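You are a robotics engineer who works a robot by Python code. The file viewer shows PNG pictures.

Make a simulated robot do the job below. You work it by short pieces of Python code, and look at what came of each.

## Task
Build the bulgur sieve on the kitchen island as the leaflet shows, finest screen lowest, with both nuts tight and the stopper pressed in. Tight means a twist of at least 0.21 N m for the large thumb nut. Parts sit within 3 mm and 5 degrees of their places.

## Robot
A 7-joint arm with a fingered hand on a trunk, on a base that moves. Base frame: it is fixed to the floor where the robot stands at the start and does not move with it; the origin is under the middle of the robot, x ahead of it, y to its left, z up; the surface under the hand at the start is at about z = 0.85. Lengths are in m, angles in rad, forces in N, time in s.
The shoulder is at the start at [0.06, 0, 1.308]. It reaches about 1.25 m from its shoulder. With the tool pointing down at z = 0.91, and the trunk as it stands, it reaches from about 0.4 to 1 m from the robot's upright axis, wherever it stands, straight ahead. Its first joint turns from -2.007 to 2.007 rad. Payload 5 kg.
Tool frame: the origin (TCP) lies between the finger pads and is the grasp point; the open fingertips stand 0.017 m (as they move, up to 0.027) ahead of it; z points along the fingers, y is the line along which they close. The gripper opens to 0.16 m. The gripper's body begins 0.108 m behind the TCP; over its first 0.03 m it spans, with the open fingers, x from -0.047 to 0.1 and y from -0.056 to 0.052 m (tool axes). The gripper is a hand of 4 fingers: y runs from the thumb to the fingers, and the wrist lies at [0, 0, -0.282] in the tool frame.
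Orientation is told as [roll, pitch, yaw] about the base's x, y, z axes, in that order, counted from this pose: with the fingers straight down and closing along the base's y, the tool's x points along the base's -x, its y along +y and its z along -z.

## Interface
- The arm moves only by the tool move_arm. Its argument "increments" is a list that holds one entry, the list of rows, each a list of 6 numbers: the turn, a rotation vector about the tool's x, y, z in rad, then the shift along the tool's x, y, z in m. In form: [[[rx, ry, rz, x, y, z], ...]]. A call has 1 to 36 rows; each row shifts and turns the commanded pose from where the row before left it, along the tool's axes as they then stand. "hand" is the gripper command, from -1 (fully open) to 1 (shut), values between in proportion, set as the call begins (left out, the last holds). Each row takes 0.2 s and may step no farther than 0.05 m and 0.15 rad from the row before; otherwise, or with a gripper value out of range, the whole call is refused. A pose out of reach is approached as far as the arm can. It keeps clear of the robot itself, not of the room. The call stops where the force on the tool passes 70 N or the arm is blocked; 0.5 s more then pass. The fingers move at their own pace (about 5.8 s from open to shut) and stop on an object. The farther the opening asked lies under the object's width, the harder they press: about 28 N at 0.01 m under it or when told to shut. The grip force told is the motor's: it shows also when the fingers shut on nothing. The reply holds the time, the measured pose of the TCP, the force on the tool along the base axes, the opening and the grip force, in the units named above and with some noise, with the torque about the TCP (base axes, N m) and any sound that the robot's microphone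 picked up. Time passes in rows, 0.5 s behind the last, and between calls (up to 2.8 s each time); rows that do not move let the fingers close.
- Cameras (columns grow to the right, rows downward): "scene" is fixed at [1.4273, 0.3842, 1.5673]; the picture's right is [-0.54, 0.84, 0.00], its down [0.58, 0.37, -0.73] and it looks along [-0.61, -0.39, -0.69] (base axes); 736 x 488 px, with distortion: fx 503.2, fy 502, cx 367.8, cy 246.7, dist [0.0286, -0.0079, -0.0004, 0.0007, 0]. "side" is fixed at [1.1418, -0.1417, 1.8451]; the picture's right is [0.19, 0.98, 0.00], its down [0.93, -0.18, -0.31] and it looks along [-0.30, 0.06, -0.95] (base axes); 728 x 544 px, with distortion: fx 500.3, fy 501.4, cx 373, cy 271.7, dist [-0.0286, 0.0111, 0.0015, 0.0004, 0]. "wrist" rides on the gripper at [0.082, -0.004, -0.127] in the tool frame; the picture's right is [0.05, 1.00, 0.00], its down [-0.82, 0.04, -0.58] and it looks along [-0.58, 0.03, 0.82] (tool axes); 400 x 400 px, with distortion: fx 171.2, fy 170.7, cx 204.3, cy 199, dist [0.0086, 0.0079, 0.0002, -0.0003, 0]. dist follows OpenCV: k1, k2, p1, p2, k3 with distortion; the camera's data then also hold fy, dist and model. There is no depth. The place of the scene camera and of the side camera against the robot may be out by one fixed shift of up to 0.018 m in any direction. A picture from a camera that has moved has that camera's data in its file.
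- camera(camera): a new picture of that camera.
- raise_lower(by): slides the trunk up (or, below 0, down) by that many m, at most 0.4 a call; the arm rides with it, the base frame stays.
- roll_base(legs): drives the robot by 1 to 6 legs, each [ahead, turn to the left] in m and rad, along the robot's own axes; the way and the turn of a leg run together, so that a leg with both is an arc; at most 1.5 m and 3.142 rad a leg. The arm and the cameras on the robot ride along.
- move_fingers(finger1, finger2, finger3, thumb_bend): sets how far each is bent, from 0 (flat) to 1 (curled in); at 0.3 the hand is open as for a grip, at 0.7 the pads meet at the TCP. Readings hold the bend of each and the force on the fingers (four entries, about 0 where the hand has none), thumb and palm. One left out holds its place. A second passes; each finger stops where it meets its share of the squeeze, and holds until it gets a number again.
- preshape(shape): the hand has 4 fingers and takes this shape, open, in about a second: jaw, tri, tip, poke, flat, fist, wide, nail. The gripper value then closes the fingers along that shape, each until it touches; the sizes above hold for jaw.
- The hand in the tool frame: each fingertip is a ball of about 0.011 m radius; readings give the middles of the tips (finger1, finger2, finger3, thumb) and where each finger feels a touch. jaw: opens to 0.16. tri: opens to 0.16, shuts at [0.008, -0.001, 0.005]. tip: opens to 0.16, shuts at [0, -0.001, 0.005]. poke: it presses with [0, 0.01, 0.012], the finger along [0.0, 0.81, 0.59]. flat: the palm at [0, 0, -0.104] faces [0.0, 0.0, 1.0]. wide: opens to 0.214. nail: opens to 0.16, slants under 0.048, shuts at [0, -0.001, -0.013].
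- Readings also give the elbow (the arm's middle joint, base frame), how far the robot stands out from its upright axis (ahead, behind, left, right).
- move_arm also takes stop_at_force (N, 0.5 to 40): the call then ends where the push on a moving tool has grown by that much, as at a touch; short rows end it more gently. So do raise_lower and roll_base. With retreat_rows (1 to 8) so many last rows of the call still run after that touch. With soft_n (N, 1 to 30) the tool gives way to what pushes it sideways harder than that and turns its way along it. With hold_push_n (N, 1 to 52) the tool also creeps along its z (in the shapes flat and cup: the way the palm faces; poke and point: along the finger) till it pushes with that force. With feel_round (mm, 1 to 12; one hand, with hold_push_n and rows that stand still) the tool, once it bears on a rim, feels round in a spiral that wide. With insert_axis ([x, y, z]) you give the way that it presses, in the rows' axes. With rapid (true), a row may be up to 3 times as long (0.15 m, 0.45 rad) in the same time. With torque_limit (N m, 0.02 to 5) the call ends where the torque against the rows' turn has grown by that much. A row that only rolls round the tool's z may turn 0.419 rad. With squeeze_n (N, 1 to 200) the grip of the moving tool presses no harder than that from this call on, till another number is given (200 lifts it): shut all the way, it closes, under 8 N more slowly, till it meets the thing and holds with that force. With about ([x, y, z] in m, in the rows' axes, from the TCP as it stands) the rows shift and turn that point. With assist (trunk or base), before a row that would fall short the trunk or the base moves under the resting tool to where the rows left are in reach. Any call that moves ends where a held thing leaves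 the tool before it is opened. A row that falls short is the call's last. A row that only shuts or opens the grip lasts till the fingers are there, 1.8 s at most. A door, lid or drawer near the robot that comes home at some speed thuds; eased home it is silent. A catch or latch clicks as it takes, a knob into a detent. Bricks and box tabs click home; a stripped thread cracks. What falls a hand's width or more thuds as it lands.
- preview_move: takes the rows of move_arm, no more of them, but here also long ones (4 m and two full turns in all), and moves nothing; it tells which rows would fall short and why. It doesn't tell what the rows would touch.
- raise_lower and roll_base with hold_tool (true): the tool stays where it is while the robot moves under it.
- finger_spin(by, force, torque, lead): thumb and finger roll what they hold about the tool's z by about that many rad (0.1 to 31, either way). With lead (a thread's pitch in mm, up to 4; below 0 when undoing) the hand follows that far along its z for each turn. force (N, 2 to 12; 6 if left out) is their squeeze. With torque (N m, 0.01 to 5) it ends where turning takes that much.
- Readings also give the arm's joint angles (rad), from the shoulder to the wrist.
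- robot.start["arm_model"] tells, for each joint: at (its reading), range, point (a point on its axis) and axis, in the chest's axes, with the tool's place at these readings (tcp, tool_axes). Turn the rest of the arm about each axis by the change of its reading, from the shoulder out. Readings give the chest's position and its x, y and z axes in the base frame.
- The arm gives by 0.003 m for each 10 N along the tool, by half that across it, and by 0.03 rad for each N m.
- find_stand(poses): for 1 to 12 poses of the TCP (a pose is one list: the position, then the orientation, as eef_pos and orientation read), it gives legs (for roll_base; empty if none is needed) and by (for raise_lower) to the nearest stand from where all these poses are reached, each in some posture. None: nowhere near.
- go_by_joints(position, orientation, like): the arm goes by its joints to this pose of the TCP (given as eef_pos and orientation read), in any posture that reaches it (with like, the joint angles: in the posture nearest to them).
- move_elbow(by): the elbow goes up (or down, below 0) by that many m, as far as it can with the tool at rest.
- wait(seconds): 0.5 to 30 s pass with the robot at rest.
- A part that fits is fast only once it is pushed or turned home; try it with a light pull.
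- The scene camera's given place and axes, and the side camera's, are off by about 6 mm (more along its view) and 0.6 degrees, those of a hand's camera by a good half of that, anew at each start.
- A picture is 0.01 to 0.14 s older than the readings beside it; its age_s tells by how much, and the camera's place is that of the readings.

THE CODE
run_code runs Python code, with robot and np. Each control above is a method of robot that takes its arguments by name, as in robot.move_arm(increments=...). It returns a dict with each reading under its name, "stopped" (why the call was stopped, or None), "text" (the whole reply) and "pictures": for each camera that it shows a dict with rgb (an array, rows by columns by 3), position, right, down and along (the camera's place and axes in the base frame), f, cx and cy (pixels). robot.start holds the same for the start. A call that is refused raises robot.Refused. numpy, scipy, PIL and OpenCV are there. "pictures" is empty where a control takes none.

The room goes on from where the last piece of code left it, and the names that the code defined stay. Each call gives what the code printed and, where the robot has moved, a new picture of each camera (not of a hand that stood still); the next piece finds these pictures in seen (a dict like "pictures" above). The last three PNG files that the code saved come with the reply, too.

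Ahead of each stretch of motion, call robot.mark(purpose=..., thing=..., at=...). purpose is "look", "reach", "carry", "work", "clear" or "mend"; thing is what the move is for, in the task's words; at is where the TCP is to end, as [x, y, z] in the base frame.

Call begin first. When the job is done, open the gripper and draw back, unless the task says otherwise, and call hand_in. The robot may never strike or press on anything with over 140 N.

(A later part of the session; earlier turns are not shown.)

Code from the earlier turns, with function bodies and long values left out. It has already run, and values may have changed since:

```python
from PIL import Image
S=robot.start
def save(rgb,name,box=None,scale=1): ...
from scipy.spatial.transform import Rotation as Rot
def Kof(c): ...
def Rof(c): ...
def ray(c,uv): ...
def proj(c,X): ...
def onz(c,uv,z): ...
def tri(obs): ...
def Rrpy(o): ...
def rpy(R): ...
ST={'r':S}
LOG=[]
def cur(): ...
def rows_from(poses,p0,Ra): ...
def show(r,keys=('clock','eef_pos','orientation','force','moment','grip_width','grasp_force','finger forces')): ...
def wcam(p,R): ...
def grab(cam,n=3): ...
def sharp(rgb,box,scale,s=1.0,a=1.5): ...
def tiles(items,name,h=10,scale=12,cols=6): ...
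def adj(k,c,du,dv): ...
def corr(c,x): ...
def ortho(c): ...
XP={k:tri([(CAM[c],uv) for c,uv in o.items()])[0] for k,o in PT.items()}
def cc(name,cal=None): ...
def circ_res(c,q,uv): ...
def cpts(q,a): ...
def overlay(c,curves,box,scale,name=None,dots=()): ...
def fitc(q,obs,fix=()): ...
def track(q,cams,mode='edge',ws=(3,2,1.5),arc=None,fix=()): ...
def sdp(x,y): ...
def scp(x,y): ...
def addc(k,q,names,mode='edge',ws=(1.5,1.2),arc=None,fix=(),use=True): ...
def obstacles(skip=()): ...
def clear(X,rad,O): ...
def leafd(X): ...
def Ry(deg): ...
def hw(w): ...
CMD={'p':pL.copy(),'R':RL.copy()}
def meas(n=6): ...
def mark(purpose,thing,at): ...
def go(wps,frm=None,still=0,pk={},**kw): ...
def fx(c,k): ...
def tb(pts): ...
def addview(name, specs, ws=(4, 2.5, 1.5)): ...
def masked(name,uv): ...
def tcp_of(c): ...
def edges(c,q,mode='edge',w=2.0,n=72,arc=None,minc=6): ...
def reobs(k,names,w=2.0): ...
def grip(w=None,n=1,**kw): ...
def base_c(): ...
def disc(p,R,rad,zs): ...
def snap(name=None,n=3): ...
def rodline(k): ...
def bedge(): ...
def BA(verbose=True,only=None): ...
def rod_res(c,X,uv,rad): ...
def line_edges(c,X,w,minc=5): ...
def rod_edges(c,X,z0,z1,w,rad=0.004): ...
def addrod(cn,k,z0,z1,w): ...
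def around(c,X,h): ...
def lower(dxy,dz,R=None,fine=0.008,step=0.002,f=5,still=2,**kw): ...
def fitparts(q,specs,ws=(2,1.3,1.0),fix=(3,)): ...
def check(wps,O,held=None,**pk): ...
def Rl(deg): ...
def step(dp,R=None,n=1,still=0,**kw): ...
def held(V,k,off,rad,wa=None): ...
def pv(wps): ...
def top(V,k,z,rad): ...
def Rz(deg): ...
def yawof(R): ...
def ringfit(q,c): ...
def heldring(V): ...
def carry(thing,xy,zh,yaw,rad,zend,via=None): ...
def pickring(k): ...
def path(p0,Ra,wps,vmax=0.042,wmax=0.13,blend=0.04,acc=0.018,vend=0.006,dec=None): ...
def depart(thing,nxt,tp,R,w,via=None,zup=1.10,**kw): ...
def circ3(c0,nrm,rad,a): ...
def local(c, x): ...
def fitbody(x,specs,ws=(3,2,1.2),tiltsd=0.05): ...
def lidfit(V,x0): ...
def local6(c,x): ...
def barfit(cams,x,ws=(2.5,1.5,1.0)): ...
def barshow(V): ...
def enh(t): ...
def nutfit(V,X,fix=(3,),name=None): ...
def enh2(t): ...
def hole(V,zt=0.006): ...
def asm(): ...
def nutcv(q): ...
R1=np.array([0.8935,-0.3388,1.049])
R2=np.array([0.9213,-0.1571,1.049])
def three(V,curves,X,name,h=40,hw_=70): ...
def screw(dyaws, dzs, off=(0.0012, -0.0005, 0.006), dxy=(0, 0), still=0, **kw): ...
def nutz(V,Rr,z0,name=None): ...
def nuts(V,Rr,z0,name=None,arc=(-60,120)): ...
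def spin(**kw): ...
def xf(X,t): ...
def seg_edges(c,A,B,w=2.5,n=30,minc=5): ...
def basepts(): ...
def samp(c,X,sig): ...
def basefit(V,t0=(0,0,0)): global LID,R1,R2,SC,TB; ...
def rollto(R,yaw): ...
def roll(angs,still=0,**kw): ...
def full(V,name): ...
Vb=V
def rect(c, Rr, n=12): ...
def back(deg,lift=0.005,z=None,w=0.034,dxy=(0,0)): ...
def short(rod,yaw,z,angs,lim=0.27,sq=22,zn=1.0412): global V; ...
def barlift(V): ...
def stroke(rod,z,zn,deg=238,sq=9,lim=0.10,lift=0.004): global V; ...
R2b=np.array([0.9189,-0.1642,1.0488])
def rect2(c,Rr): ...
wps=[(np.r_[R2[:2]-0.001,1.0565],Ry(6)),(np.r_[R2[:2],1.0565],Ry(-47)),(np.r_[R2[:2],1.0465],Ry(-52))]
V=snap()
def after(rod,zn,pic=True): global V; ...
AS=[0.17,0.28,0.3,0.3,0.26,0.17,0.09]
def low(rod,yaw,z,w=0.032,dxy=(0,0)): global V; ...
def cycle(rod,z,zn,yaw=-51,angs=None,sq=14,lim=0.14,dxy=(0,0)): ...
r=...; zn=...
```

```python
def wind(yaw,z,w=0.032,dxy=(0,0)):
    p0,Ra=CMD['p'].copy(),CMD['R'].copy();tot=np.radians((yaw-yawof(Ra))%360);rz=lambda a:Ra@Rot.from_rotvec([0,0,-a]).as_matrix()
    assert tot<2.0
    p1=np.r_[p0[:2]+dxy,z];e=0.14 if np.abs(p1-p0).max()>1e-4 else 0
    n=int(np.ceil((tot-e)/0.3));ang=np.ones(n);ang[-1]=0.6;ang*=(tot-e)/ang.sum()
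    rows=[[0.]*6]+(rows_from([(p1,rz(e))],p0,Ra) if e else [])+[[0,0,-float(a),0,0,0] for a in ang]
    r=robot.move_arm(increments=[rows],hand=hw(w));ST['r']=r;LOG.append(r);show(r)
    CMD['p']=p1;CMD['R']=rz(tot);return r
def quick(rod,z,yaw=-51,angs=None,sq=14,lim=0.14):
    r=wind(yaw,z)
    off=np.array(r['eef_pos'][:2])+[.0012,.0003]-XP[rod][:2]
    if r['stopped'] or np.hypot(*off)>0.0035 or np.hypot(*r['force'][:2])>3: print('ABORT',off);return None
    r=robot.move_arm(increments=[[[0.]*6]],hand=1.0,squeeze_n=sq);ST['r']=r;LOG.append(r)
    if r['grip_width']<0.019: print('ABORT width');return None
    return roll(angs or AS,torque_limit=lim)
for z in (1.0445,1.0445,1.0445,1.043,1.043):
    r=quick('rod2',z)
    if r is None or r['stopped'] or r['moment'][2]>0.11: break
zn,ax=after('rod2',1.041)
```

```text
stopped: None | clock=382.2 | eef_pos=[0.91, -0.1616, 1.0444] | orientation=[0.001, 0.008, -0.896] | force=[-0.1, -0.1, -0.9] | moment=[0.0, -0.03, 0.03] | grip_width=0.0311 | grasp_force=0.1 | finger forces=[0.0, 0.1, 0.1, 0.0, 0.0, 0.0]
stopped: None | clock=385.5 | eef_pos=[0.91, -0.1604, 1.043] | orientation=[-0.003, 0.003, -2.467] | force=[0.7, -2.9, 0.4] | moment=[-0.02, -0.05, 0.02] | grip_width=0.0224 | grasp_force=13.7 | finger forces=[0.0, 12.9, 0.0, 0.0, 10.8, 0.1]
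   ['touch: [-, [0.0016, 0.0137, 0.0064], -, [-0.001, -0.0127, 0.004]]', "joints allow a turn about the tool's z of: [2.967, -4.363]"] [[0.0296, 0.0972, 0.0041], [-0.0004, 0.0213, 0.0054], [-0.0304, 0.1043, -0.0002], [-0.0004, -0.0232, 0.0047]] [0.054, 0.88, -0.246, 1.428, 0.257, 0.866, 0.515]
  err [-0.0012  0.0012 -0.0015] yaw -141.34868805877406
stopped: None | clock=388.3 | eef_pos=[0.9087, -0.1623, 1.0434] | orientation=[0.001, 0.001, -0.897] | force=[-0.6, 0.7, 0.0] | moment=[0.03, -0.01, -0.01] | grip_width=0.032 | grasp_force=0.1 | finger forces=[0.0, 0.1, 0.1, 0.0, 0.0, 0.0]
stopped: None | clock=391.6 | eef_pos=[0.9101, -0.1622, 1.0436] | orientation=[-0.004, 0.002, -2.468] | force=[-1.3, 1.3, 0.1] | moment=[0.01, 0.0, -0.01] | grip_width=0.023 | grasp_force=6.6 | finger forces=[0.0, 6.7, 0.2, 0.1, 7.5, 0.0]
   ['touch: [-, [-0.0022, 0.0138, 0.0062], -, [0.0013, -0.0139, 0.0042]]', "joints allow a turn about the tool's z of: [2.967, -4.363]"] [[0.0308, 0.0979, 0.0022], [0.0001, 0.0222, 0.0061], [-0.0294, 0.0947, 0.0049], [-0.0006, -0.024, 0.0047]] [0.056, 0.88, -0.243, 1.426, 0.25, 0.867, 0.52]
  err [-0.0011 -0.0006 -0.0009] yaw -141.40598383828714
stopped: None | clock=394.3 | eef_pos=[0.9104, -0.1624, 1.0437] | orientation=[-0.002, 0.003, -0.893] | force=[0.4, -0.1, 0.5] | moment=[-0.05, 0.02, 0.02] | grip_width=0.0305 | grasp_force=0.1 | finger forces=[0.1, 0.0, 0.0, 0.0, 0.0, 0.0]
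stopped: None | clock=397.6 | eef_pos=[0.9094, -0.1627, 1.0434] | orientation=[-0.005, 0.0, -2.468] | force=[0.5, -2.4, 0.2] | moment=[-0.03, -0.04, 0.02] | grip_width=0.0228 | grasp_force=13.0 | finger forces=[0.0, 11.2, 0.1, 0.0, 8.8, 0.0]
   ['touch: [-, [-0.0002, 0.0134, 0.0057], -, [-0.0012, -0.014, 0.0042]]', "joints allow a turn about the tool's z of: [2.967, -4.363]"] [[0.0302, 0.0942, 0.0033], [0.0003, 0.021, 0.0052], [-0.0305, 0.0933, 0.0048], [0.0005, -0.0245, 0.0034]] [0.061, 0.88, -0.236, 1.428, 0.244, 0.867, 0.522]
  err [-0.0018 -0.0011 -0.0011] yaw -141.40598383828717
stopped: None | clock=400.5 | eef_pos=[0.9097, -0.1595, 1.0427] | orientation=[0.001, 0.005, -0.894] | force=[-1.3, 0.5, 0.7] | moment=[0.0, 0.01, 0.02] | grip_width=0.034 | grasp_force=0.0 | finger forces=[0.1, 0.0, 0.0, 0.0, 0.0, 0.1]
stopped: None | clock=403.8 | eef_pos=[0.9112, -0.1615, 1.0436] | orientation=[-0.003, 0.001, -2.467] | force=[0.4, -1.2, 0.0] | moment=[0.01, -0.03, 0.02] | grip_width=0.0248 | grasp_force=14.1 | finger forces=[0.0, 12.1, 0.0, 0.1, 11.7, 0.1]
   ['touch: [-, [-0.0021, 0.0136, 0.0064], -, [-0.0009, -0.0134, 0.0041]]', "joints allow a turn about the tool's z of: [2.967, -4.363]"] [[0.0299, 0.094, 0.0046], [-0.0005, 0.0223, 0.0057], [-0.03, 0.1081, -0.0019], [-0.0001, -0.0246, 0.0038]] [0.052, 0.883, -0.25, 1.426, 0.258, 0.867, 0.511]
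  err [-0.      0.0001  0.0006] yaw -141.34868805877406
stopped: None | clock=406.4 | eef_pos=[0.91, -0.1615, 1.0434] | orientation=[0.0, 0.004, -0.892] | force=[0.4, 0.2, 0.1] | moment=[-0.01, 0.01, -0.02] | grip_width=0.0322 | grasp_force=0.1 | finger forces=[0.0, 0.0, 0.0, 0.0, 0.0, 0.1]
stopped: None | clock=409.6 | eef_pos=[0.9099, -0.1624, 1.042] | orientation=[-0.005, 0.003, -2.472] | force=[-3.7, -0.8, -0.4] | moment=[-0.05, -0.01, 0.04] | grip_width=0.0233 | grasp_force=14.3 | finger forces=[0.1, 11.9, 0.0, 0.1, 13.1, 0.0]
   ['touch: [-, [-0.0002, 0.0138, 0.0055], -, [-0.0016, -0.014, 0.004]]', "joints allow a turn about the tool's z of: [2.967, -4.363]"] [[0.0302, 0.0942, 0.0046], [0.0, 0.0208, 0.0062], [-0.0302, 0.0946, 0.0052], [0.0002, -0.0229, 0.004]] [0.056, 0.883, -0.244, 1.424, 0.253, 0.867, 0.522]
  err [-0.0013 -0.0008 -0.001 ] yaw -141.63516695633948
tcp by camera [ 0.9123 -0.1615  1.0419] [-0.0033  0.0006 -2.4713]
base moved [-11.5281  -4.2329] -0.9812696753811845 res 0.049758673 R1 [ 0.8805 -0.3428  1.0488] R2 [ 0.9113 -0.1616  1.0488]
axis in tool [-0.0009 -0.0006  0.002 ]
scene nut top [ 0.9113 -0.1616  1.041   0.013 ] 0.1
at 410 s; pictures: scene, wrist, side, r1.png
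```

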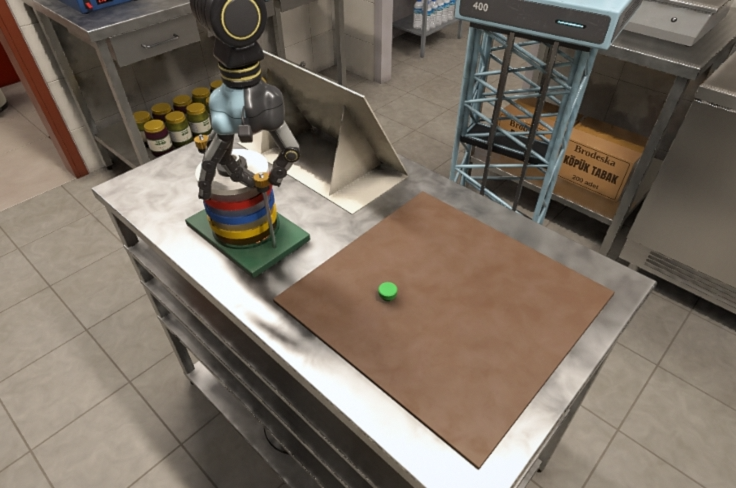

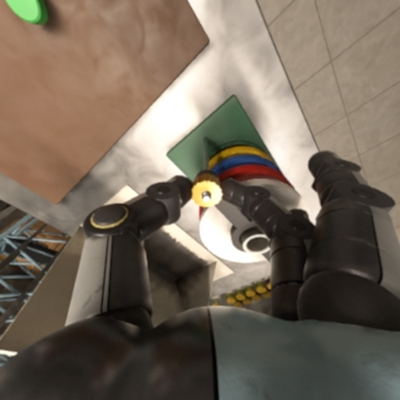

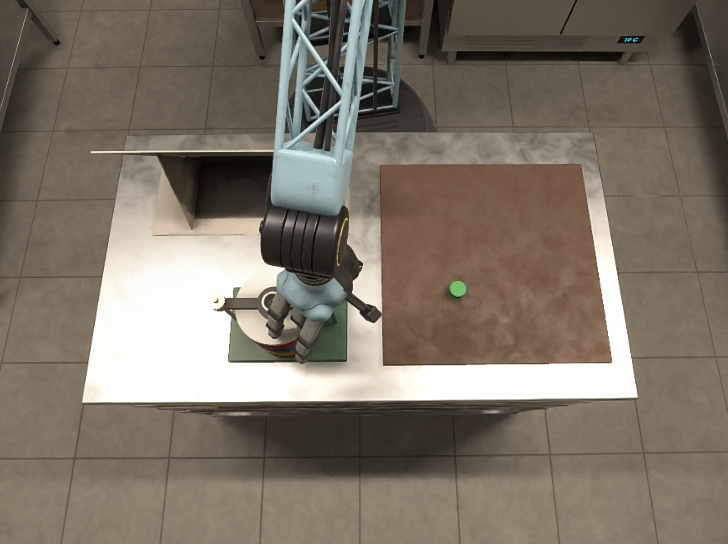

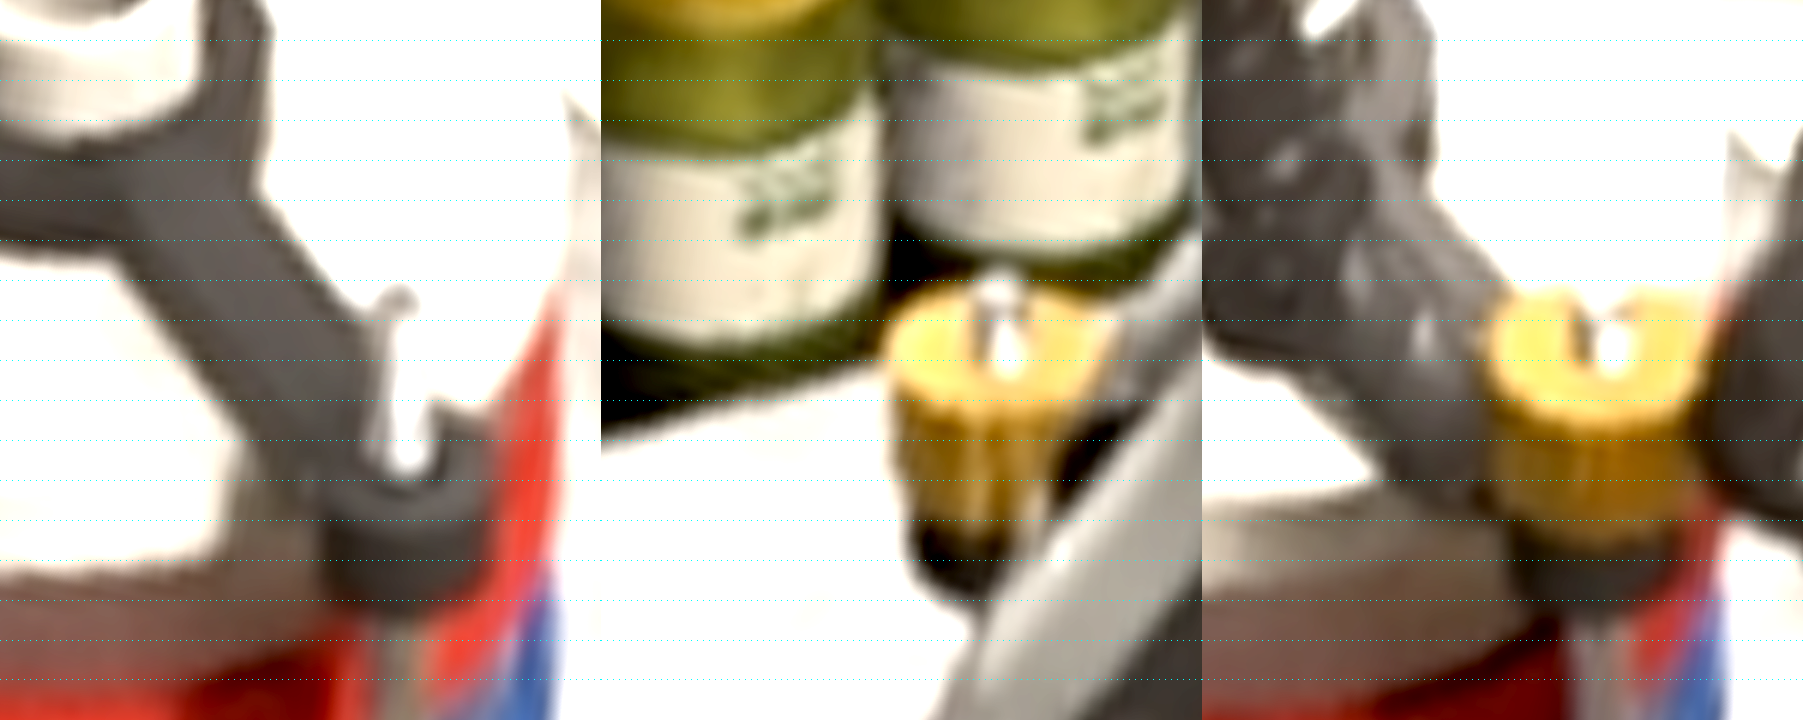

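```python
AT=[0.14]*11
for z in (1.043,1.043,1.043):
    r=quick('rod2',z,angs=AT,sq=24,lim=0.27)
    if r is None or r['stopped'] or r['moment'][2]>0.11: break
zn,ax=after('rod2',1.0402)
```

```text
stopped: None | clock=412.4 | eef_pos=[0.9102, -0.1621, 1.0419] | orientation=[0.003, 0.003, -0.891] | force=[0.4, 0.0, -0.1] | moment=[-0.03, 0.0, -0.01] | grip_width=0.0329 | grasp_force=0.1 | finger forces=[0.0, 0.0, 0.0, 0.1, 0.2, 0.1]
stopped: None | clock=416.4 | eef_pos=[0.91, -0.1623, 1.0418] | orientation=[-0.005, 0.003, -2.444] | force=[1.4, -2.6, -0.2] | moment=[-0.04, -0.05, 0.07] | grip_width=0.0236 | grasp_force=24.2 | finger forces=[0.0, 22.2, 0.0, 0.0, 20.2, 0.0]
   ['touch: [-, [-0.0026, 0.0137, 0.006], -, [0.0007, -0.0139, 0.0039]]', "joints allow a turn about the tool's z of: [2.967, -4.189]"] [[0.0303, 0.0947, 0.0057], [-0.0003, 0.0209, 0.0061], [-0.0304, 0.0945, 0.0049], [0.0003, -0.0241, 0.0042]] [0.063, 0.88, -0.232, 1.428, 0.241, 0.862, 0.501]
  err [-0.0012 -0.0007 -0.0012] yaw -140.0308851299732
stopped: None | clock=419.1 | eef_pos=[0.9105, -0.1613, 1.0426] | orientation=[0.003, 0.004, -0.897] | force=[0.0, 0.2, -0.8] | moment=[-0.02, 0.05, -0.04] | grip_width=0.0322 | grasp_force=0.0 | finger forces=[0.0, 0.0, 0.0, 0.0, 0.0, 0.0]
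stopped: None | clock=423.4 | eef_pos=[0.9103, -0.1614, 1.0413] | orientation=[0.002, 0.002, -2.441] | force=[-0.4, -4.3, 0.2] | moment=[-0.06, -0.04, 0.1] | grip_width=0.022 | grasp_force=23.4 | finger forces=[0.0, 22.7, 0.0, 0.0, 20.5, 0.0]
   ['touch: [-, [-0.0002, 0.0133, 0.0059], -, [-0.0001, -0.0131, 0.0038]]', "joints allow a turn about the tool's z of: [2.967, -4.189]"] [[0.0294, 0.0953, 0.0042], [-0.0006, 0.0214, 0.0064], [-0.0302, 0.0947, 0.0049], [0.0, -0.0232, 0.0042]] [0.052, 0.881, -0.246, 1.429, 0.25, 0.86, 0.494]
  err [-0.0009  0.0002 -0.0017] yaw -139.85899779143395
stopped: None | clock=426.0 | eef_pos=[0.9098, -0.1601, 1.0442] | orientation=[-0.004, 0.001, -0.895] | force=[-0.1, -0.3, -1.6] | moment=[-0.03, 0.0, 0.01] | grip_width=0.0319 | grasp_force=0.0 | finger forces=[0.1, 0.1, 0.0, 0.0, 0.0, 0.0]
stopped: None | clock=430.4 | eef_pos=[0.9114, -0.162, 1.0415] | orientation=[-0.001, 0.0, -2.436] | force=[2.3, -1.2, 1.2] | moment=[-0.06, -0.09, 0.14] | grip_width=0.0234 | grasp_force=24.3 | finger forces=[0.0, 22.7, 0.0, 0.0, 19.8, 0.0]
   ['touch: [-, [-0.0005, 0.0129, 0.0061], -, [-0.0001, -0.0138, 0.0029]]', "joints allow a turn about the tool's z of: [2.967, -4.189]"] [[0.0296, 0.0997, 0.0032], [-0.0001, 0.0201, 0.0057], [-0.03, 0.0953, 0.0047], [0.0001, -0.0238, 0.0033]] [0.058, 0.881, -0.237, 1.426, 0.241, 0.864, 0.494]
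  err [ 0.0002 -0.0004 -0.0015] yaw -139.57251889386853
tcp by camera [ 0.911  -0.1605  1.0411] [ 0.0011 -0.0023 -2.4343]
base moved [-11.5471  -4.2774] -0.9711252149535411 res 0.047748804 R1 [ 0.8805 -0.3428  1.0488] R2 [ 0.9113 -0.1616  1.0488]
axis in tool [-0.0005  0.001   0.0011]
scene nut top [ 0.9113 -0.1616  1.0399  0.013 ] 0.09
at 430 s; pictures: scene, wrist, side, r1.png
```

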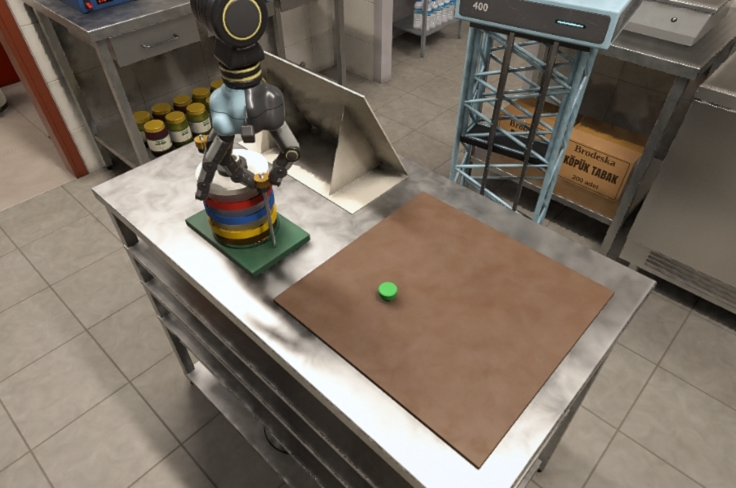

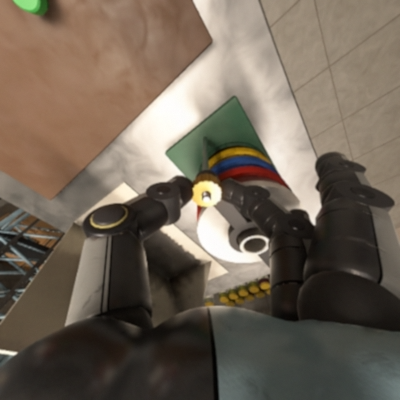

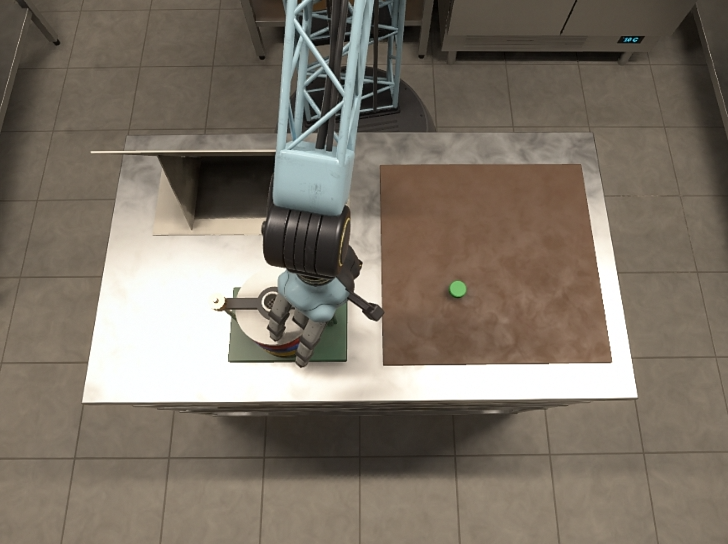

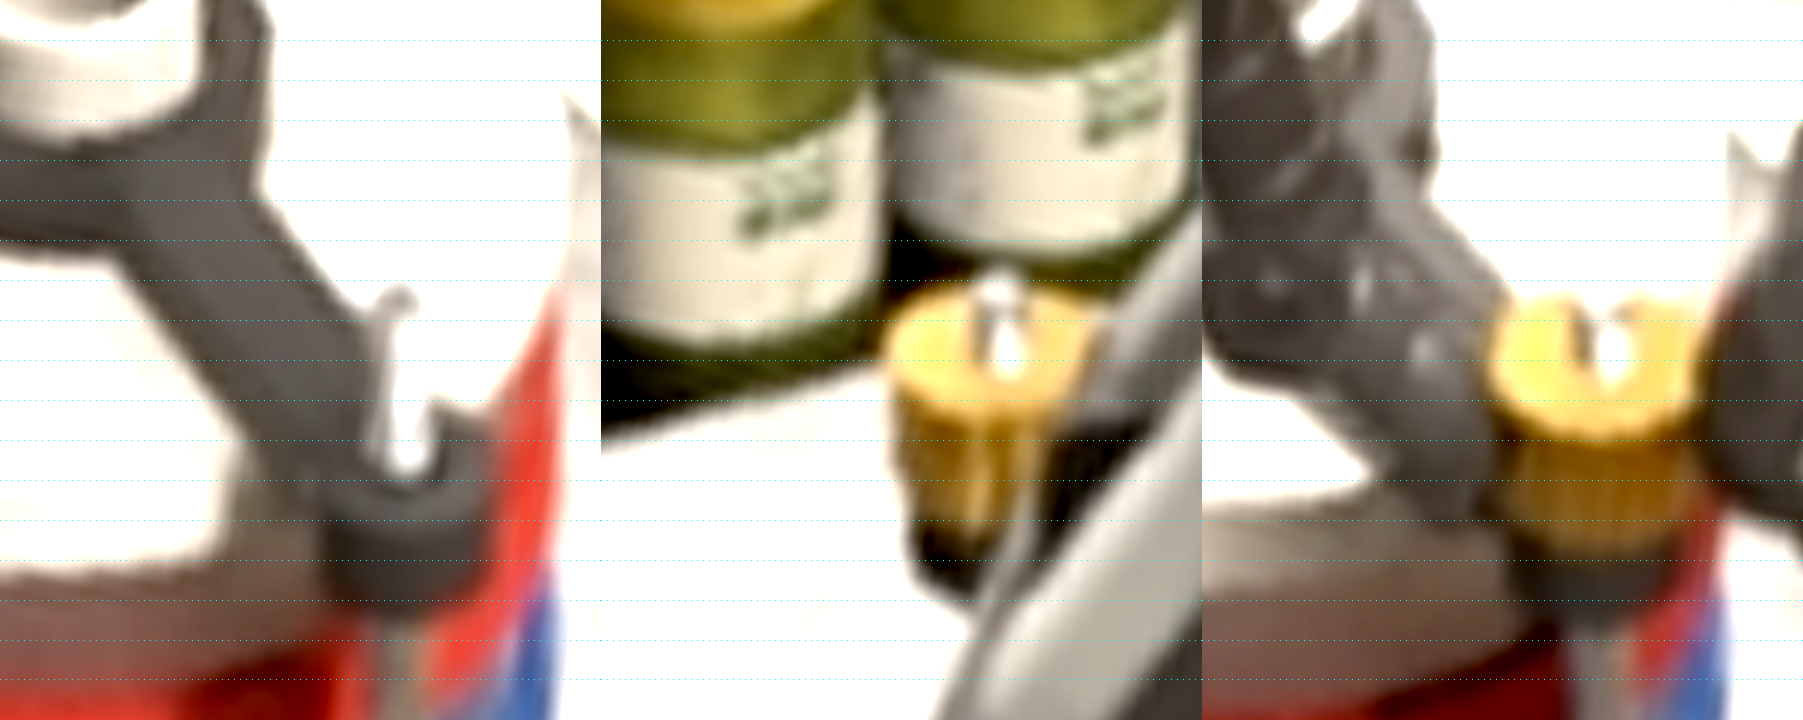

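```python
def tq(n=6):
    M=[]
    for i in range(n):
        c=robot.camera(camera='wrist')
        if 'moment' in c: M.append(list(c['moment'])+list(c['force']))
    if M: print('moment/force mean',np.mean(M,0),'sd',np.std(M,0)[2]);return np.mean(M,0)[2]
    print(c['text'])
tq()
AT=[0.125]*12
r=quick('rod2',1.043,angs=AT,sq=26,lim=0.28);tq()
zn,ax=after('rod2',1.0397)
```

```text
taken
stopped: None | clock=433.2 | eef_pos=[0.9113, -0.1601, 1.043] | orientation=[-0.004, 0.003, -0.891] | force=[0.0, 0.1, -1.2] | moment=[-0.05, -0.01, 0.02] | grip_width=0.0324 | grasp_force=0.0 | finger forces=[0.1, 0.0, 0.0, 0.0, 0.1, 0.0]
stopped: stopped in row 12: the torque grew by the amount asked; the commanded pose is now the measured one | clock=438.8 | eef_pos=[0.9113, -0.1601, 1.0435] | orientation=[-0.002, 0.001, -2.274] | force=[-0.1, 0.5, 0.9] | moment=[-0.03, -0.02, 0.19] | grip_width=0.0226 | grasp_force=25.9 | finger forces=[0.0, 23.7, 0.0, 0.0, 24.1, 0.0]
   ['touch: [-, [-0.0011, 0.014, 0.0059], -, [0.0017, -0.014, 0.004]]', "joints allow a turn about the tool's z of: [3.142, -4.189]", 'stopped in row 12: the torque grew by the amount asked; the commanded pose is now the measured one'] [[0.0298, 0.0944, 0.0046], [0.0001, 0.0212, 0.006], [-0.0308, 0.0948, 0.0043], [0.0001, -0.0225, 0.0045]] [0.087, 0.874, -0.192, 1.428, 0.199, 0.859, 0.361]
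  err [0.0001 0.0015 0.0005] yaw -130.2906026127492
taken
tcp by camera [ 0.9122 -0.1603  1.0417] [ 0.0004 -0.0001 -2.2758]
base moved [-11.5012  -4.2379] -0.9617387768452614 res 0.042713642 R1 [ 0.8805 -0.3428  1.0488] R2 [ 0.9113 -0.1616  1.0488]
axis in tool [-0.0016  0.0001  0.0017]
scene nut top [ 0.9113 -0.1616  1.0397  0.013 ] 0.1
at 439 s; pictures: scene, wrist, side, r1.png
```

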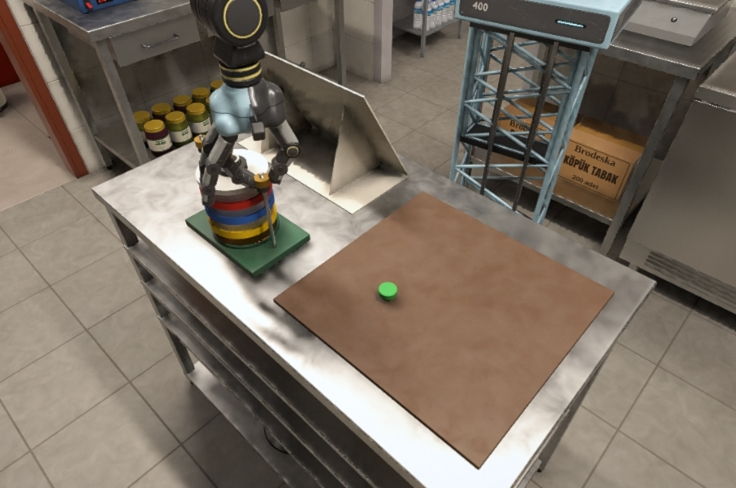

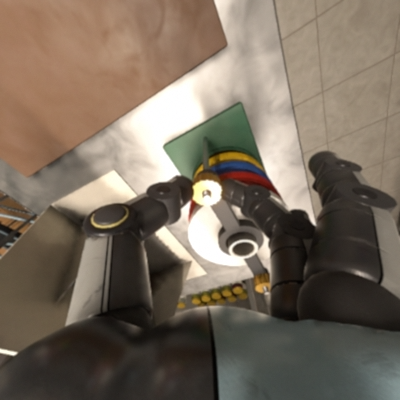

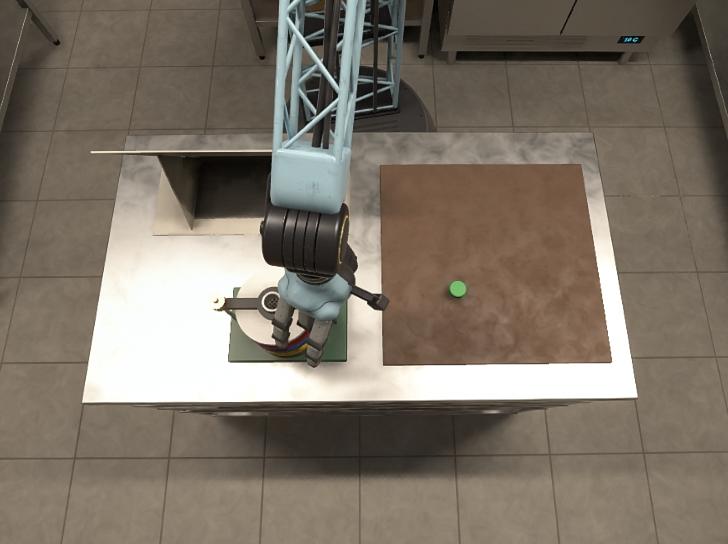

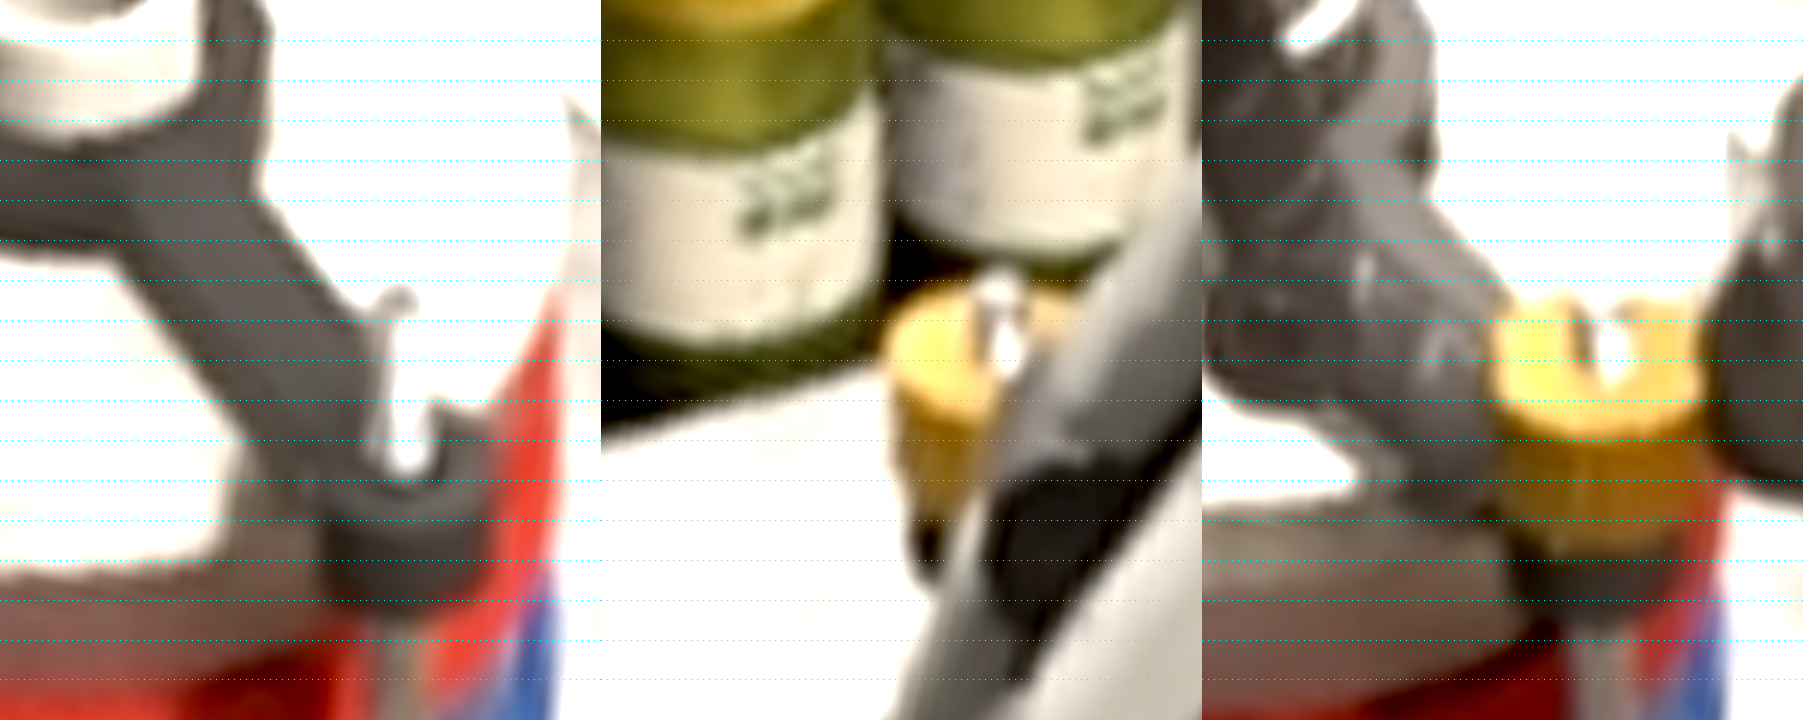

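```python
def tq(n=4):
    M=[]
    for i in range(n):
        c=robot.wait(seconds=0.5);M.append(list(c['moment'])+list(c['force']))
    print('moment z',[m[2] for m in M],'mean',np.mean(M,0));return np.mean(M,0)[2]
r=roll([0.03]*5,torque_limit=0.2);tq(3)
```

```text
stopped: stopped in row 4: the torque grew by the amount asked; the commanded pose is now the measured one | clock=440.1 | eef_pos=[0.9115, -0.1598, 1.0435] | orientation=[0.0, 0.004, -2.353] | force=[-0.6, 0.0, -0.2] | moment=[0.0, -0.03, 0.39] | grip_width=0.0227 | grasp_force=25.6 | finger forces=[0.1, 26.7, 0.0, 0.1, 25.6, 0.0]
   ['touch: [-, [-0.0025, 0.0144, 0.0048], -, [-0.0004, -0.0135, 0.0044]]', "joints allow a turn about the tool's z of: [2.967, -4.189]", 'stopped in row 4: the torque grew by the amount asked; the commanded pose is now the measured one'] [[0.0298, 0.0944, 0.0046], [0.0001, 0.0212, 0.006], [-0.0308, 0.0948, 0.0043], [0.0001, -0.0225, 0.0045]] [0.075, 0.874, -0.209, 1.431, 0.216, 0.857, 0.426]
  err [0.0003 0.0018 0.0005] yaw -134.8169691942827
moment z [0.38, 0.35, 0.37] mean [-0.01   -0.0333  0.3667 -0.8667  0.0333  0.5   ]
at 442 s; pictures: scene, wrist, side
```

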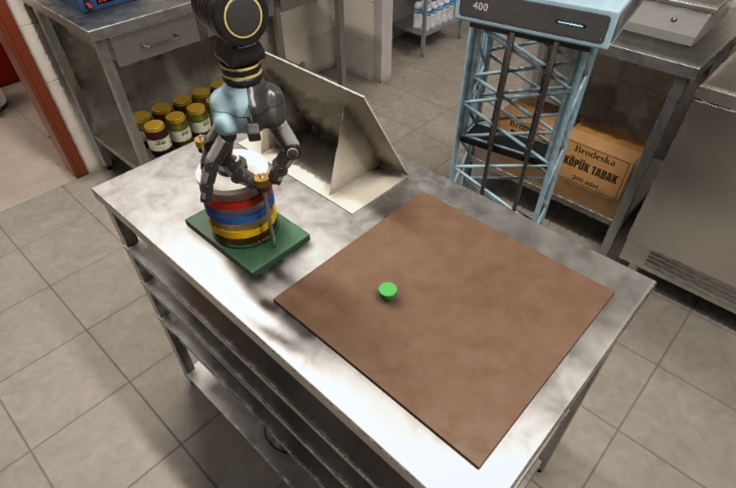

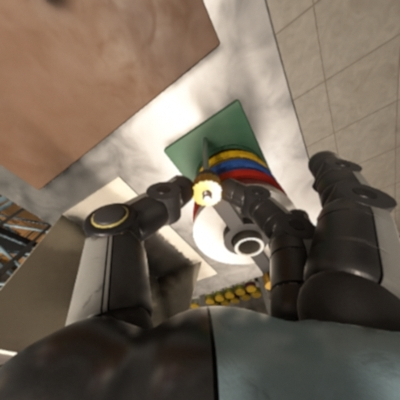

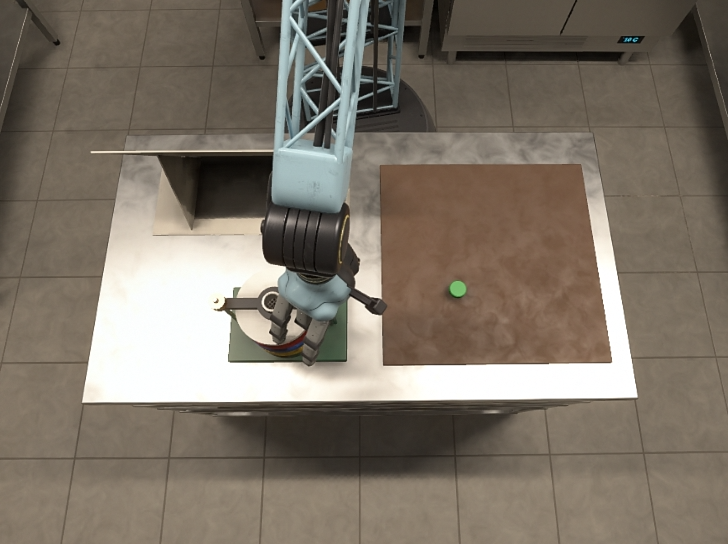

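```python
mark('clear','second thumb nut',np.r_[R2[:2],1.085]);r=grip(0.034)
CMD['p']=np.array([0.9125,-0.1600,1.043]);p0=CMD['p'].copy()
mark('reach','first thumb nut',np.r_[R1[:2],1.042])
wps=[(np.r_[p0[:2],1.09],CMD['R']),(np.r_[R1[:2],1.095],Ry(-57)),(np.r_[R1[:2],1.064],Ry(-57))]
r=go(wps,pk=dict(blend=0.02,vmax=0.035,wmax=0.145,acc=0.012,dec=0.008,vend=0.004),hand=hw(0.04))
V=snap();basefit(V,TB);ax=V['R'].T@(np.r_[R1[:2],1.04]-V['p']);print('axis in tool',ax)
three(V,[np.r_[R1,.0031],np.r_[R1[:2],1.0406,.0135]],R1,'n18.png');full(V,'n19.png')
```

```text
stopped: None | clock=444.0 | eef_pos=[0.9119, -0.1603, 1.0434] | orientation=[-0.002, 0.003, -2.364] | force=[0.6, -0.2, 0.0] | moment=[0.0, -0.02, -0.02] | grip_width=0.034 | grasp_force=0.1 | finger forces=[0.2, 0.0, 0.0, 0.0, 0.0, 0.0]
  tips [[0.03, 0.1205, -0.0122], [0.0001, 0.0261, 0.0059], [-0.0297, 0.1164, -0.0092], [0.0001, -0.0302, 0.0043]] [0.04, 0.62, 0.06, 0.61]
   ['mean force: [0.24, 0.18, 0.32]']
stopped: None | clock=447.4 | eef_pos=[0.8761, -0.3448, 1.0631] | orientation=[0.002, 0.006, -1.006] | force=[-0.2, -0.3, 0.0] | moment=[0.01, 0.02, 0.02] | grip_width=0.0396 | grasp_force=0.0 | finger forces=[0.0, 0.0, 0.0, 0.0, 0.1, 0.1]
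  rows 15 err [-0.0044 -0.002  -0.0009] [ 0.0061  0.0016 -0.0112]
tcp by camera [ 0.8779 -0.3435  1.0622] [ 0.0045  0.0024 -1.0062]
base moved [-11.4996  -4.1774] -0.9276555954962596 res 0.023070812 R1 [ 0.8806 -0.3427  1.0488] R2 [ 0.9113 -0.1615  1.0488]
axis in tool [-0.0008  0.0026  0.0222]
at 447 s; pictures: scene, wrist, side
```

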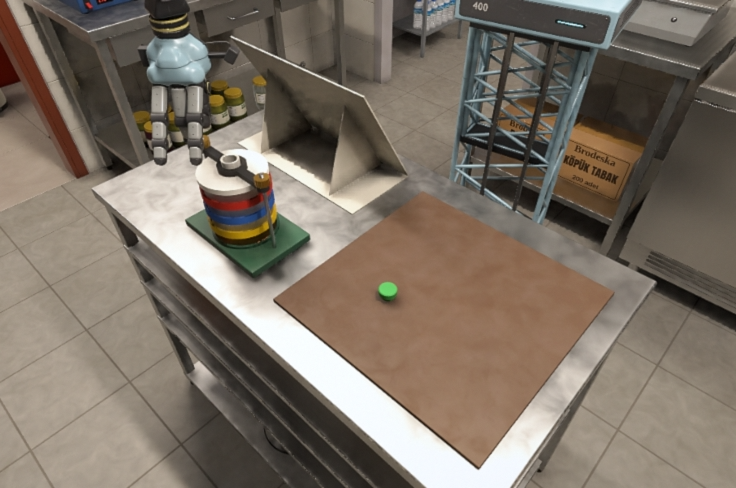

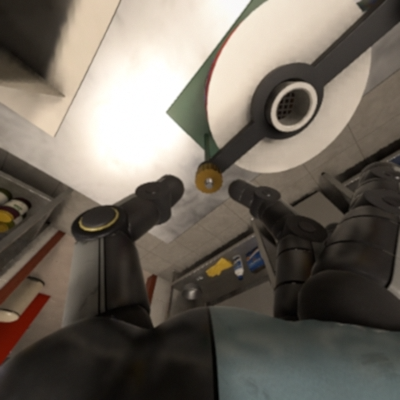

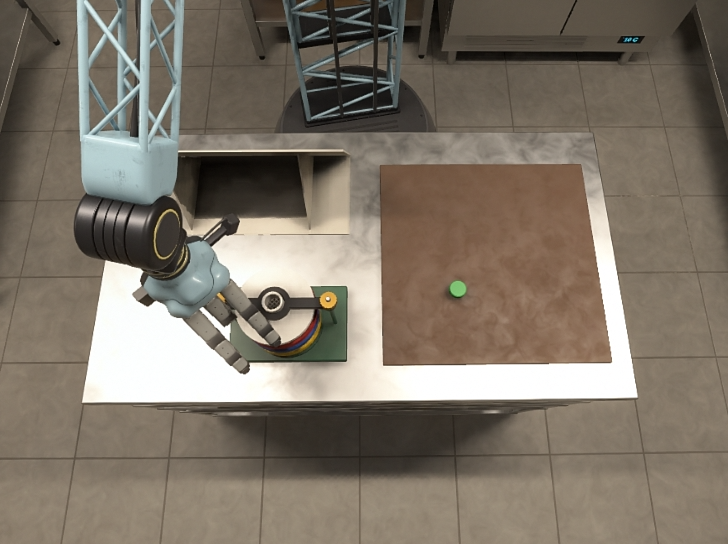

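View /workdir/runs/start0/n19.png

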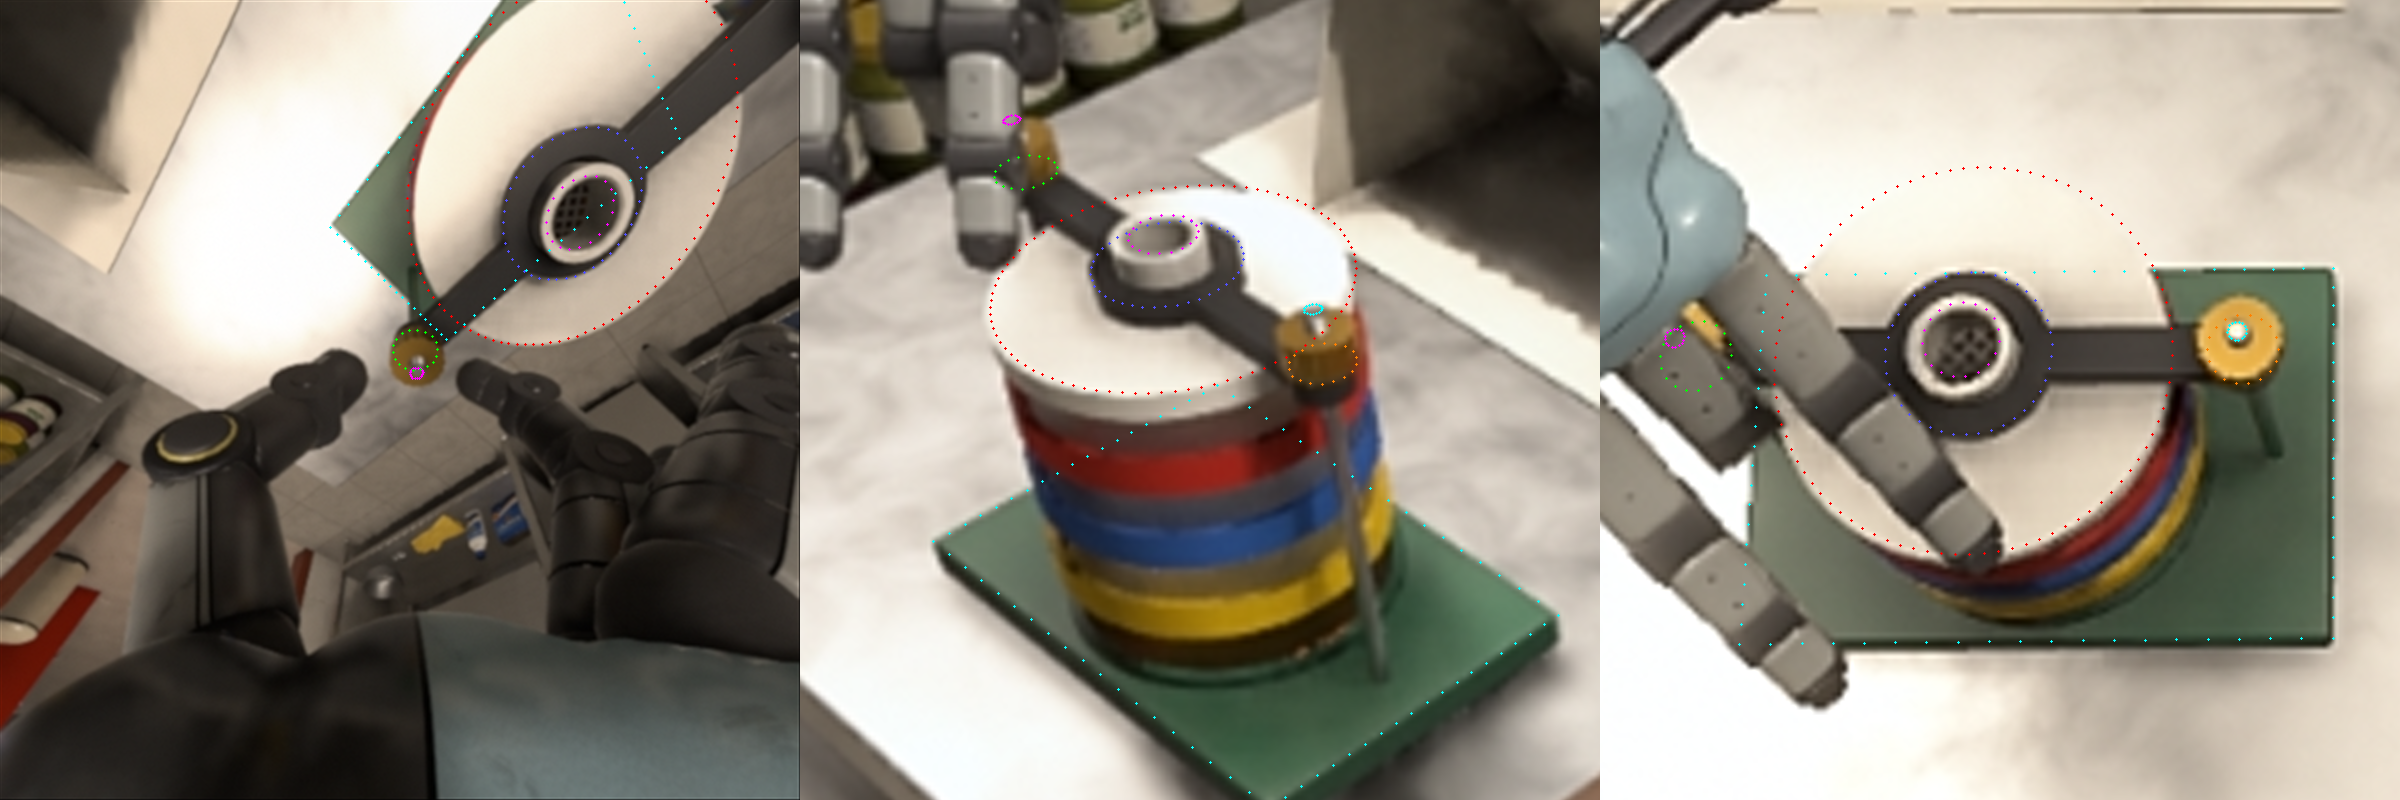

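```python
CMD['p']=np.array([0.8777,-0.3438,1.0627]);CMD['R']=Ry(-57.6)
r=go([(np.r_[R1[:2],1.055],None),(np.r_[R1[:2],1.0418],Ry(-56))],pk=dict(blend=0.003,vmax=0.008,acc=0.006,dec=0.003,vend=0.002),hand=hw(0.033))
V=snap();ax=V['R'].T@(np.r_[R1[:2],1.04]-V['p']);print('axis in tool',ax)
if np.hypot(ax[0],ax[1])<0.0025:
    mark('work','first thumb nut',np.r_[R1[:2],1.042])
    r=grip(squeeze_n=26);r=roll(AT,torque_limit=0.30)
    zn,ax=after('rod1',1.0403)
```

```text
stopped: None | clock=448.7 | eef_pos=[0.8797, -0.3431, 1.0403] | orientation=[0.002, 0.006, -0.977] | force=[0.1, -0.3, 0.4] | moment=[0.0, 0.03, 0.03] | grip_width=0.0323 | grasp_force=0.1 | finger forces=[0.0, 0.0, 0.0, 0.0, 0.0, 0.0]
  rows 5 err [-0.0009 -0.0004 -0.0015] [0.0061 0.0017 0.0004]
tcp by camera [ 0.8812 -0.3432  1.0414] [ 0.0036  0.0037 -0.9782]
axis in tool [ 0.0008 -0.0003  0.0014]
stopped: None | clock=450.2 | eef_pos=[0.8802, -0.342, 1.0401] | orientation=[0.003, 0.004, -0.975] | force=[-1.3, -1.3, 0.4] | moment=[0.02, -0.04, 0.09] | grip_width=0.0229 | grasp_force=25.5 | finger forces=[0.1, 22.2, 0.1, 0.0, 23.6, 0.0]
  tips [[0.0297, 0.1089, -0.0029], [0.0007, 0.0199, 0.0061], [-0.0297, 0.1094, -0.0038], [-0.0003, -0.0241, 0.003]] [0.14, 0.66, 0.15, 0.64]
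   ['mean force: [-0.65, -0.3, 0.06]', 'touch: [-, [-0.0013, 0.0129, 0.0057], -, [0.0017, -0.014, 0.0041]]']
stopped: stopped in row 5: the torque grew by the amount asked; the commanded pose is now the measured one | clock=452.1 | eef_pos=[0.8792, -0.3441, 1.0411] | orientation=[0.005, 0.006, -1.52] | force=[-1.9, -2.4, -0.5] | moment=[0.03, -0.02, 0.33] | grip_width=0.023 | grasp_force=26.2 | finger forces=[0.0, 25.3, 0.1, 0.0, 27.8, 0.0]
   ['touch: [-, [-0.0004, 0.0129, 0.0058], -, [0.0022, -0.0161, 0.0041]]', "joints allow a turn about the tool's z of: [4.014, -2.967]", 'stopped in row 5: the torque grew by the amount asked; the commanded pose is now the measured one'] [[0.03, 0.0959, 0.0052], [0.0007, 0.0199, 0.0061], [-0.0299, 0.0937, 0.0042], [-0.0001, -0.0241, 0.0043]] [0.428, 0.918, -0.021, 1.323, 0.031, 0.899, -0.51]
  err [-0.0014 -0.0014 -0.0007] yaw -87.08958485988514
tcp by camera [ 0.8815 -0.3436  1.0403] [ 0.009   0.0047 -1.5225]
base moved [-11.4386  -4.1432] -0.9542652058914791 res 0.021573544 R1 [ 0.8806 -0.3427  1.0488] R2 [ 0.9114 -0.1615  1.0488]
axis in tool [ 0.001  -0.0009  0.0003]
scene nut top [ 0.8806 -0.3427  1.0406  0.013 ] 0.1
at 452 s; pictures: scene, wrist, side, r1.png
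```

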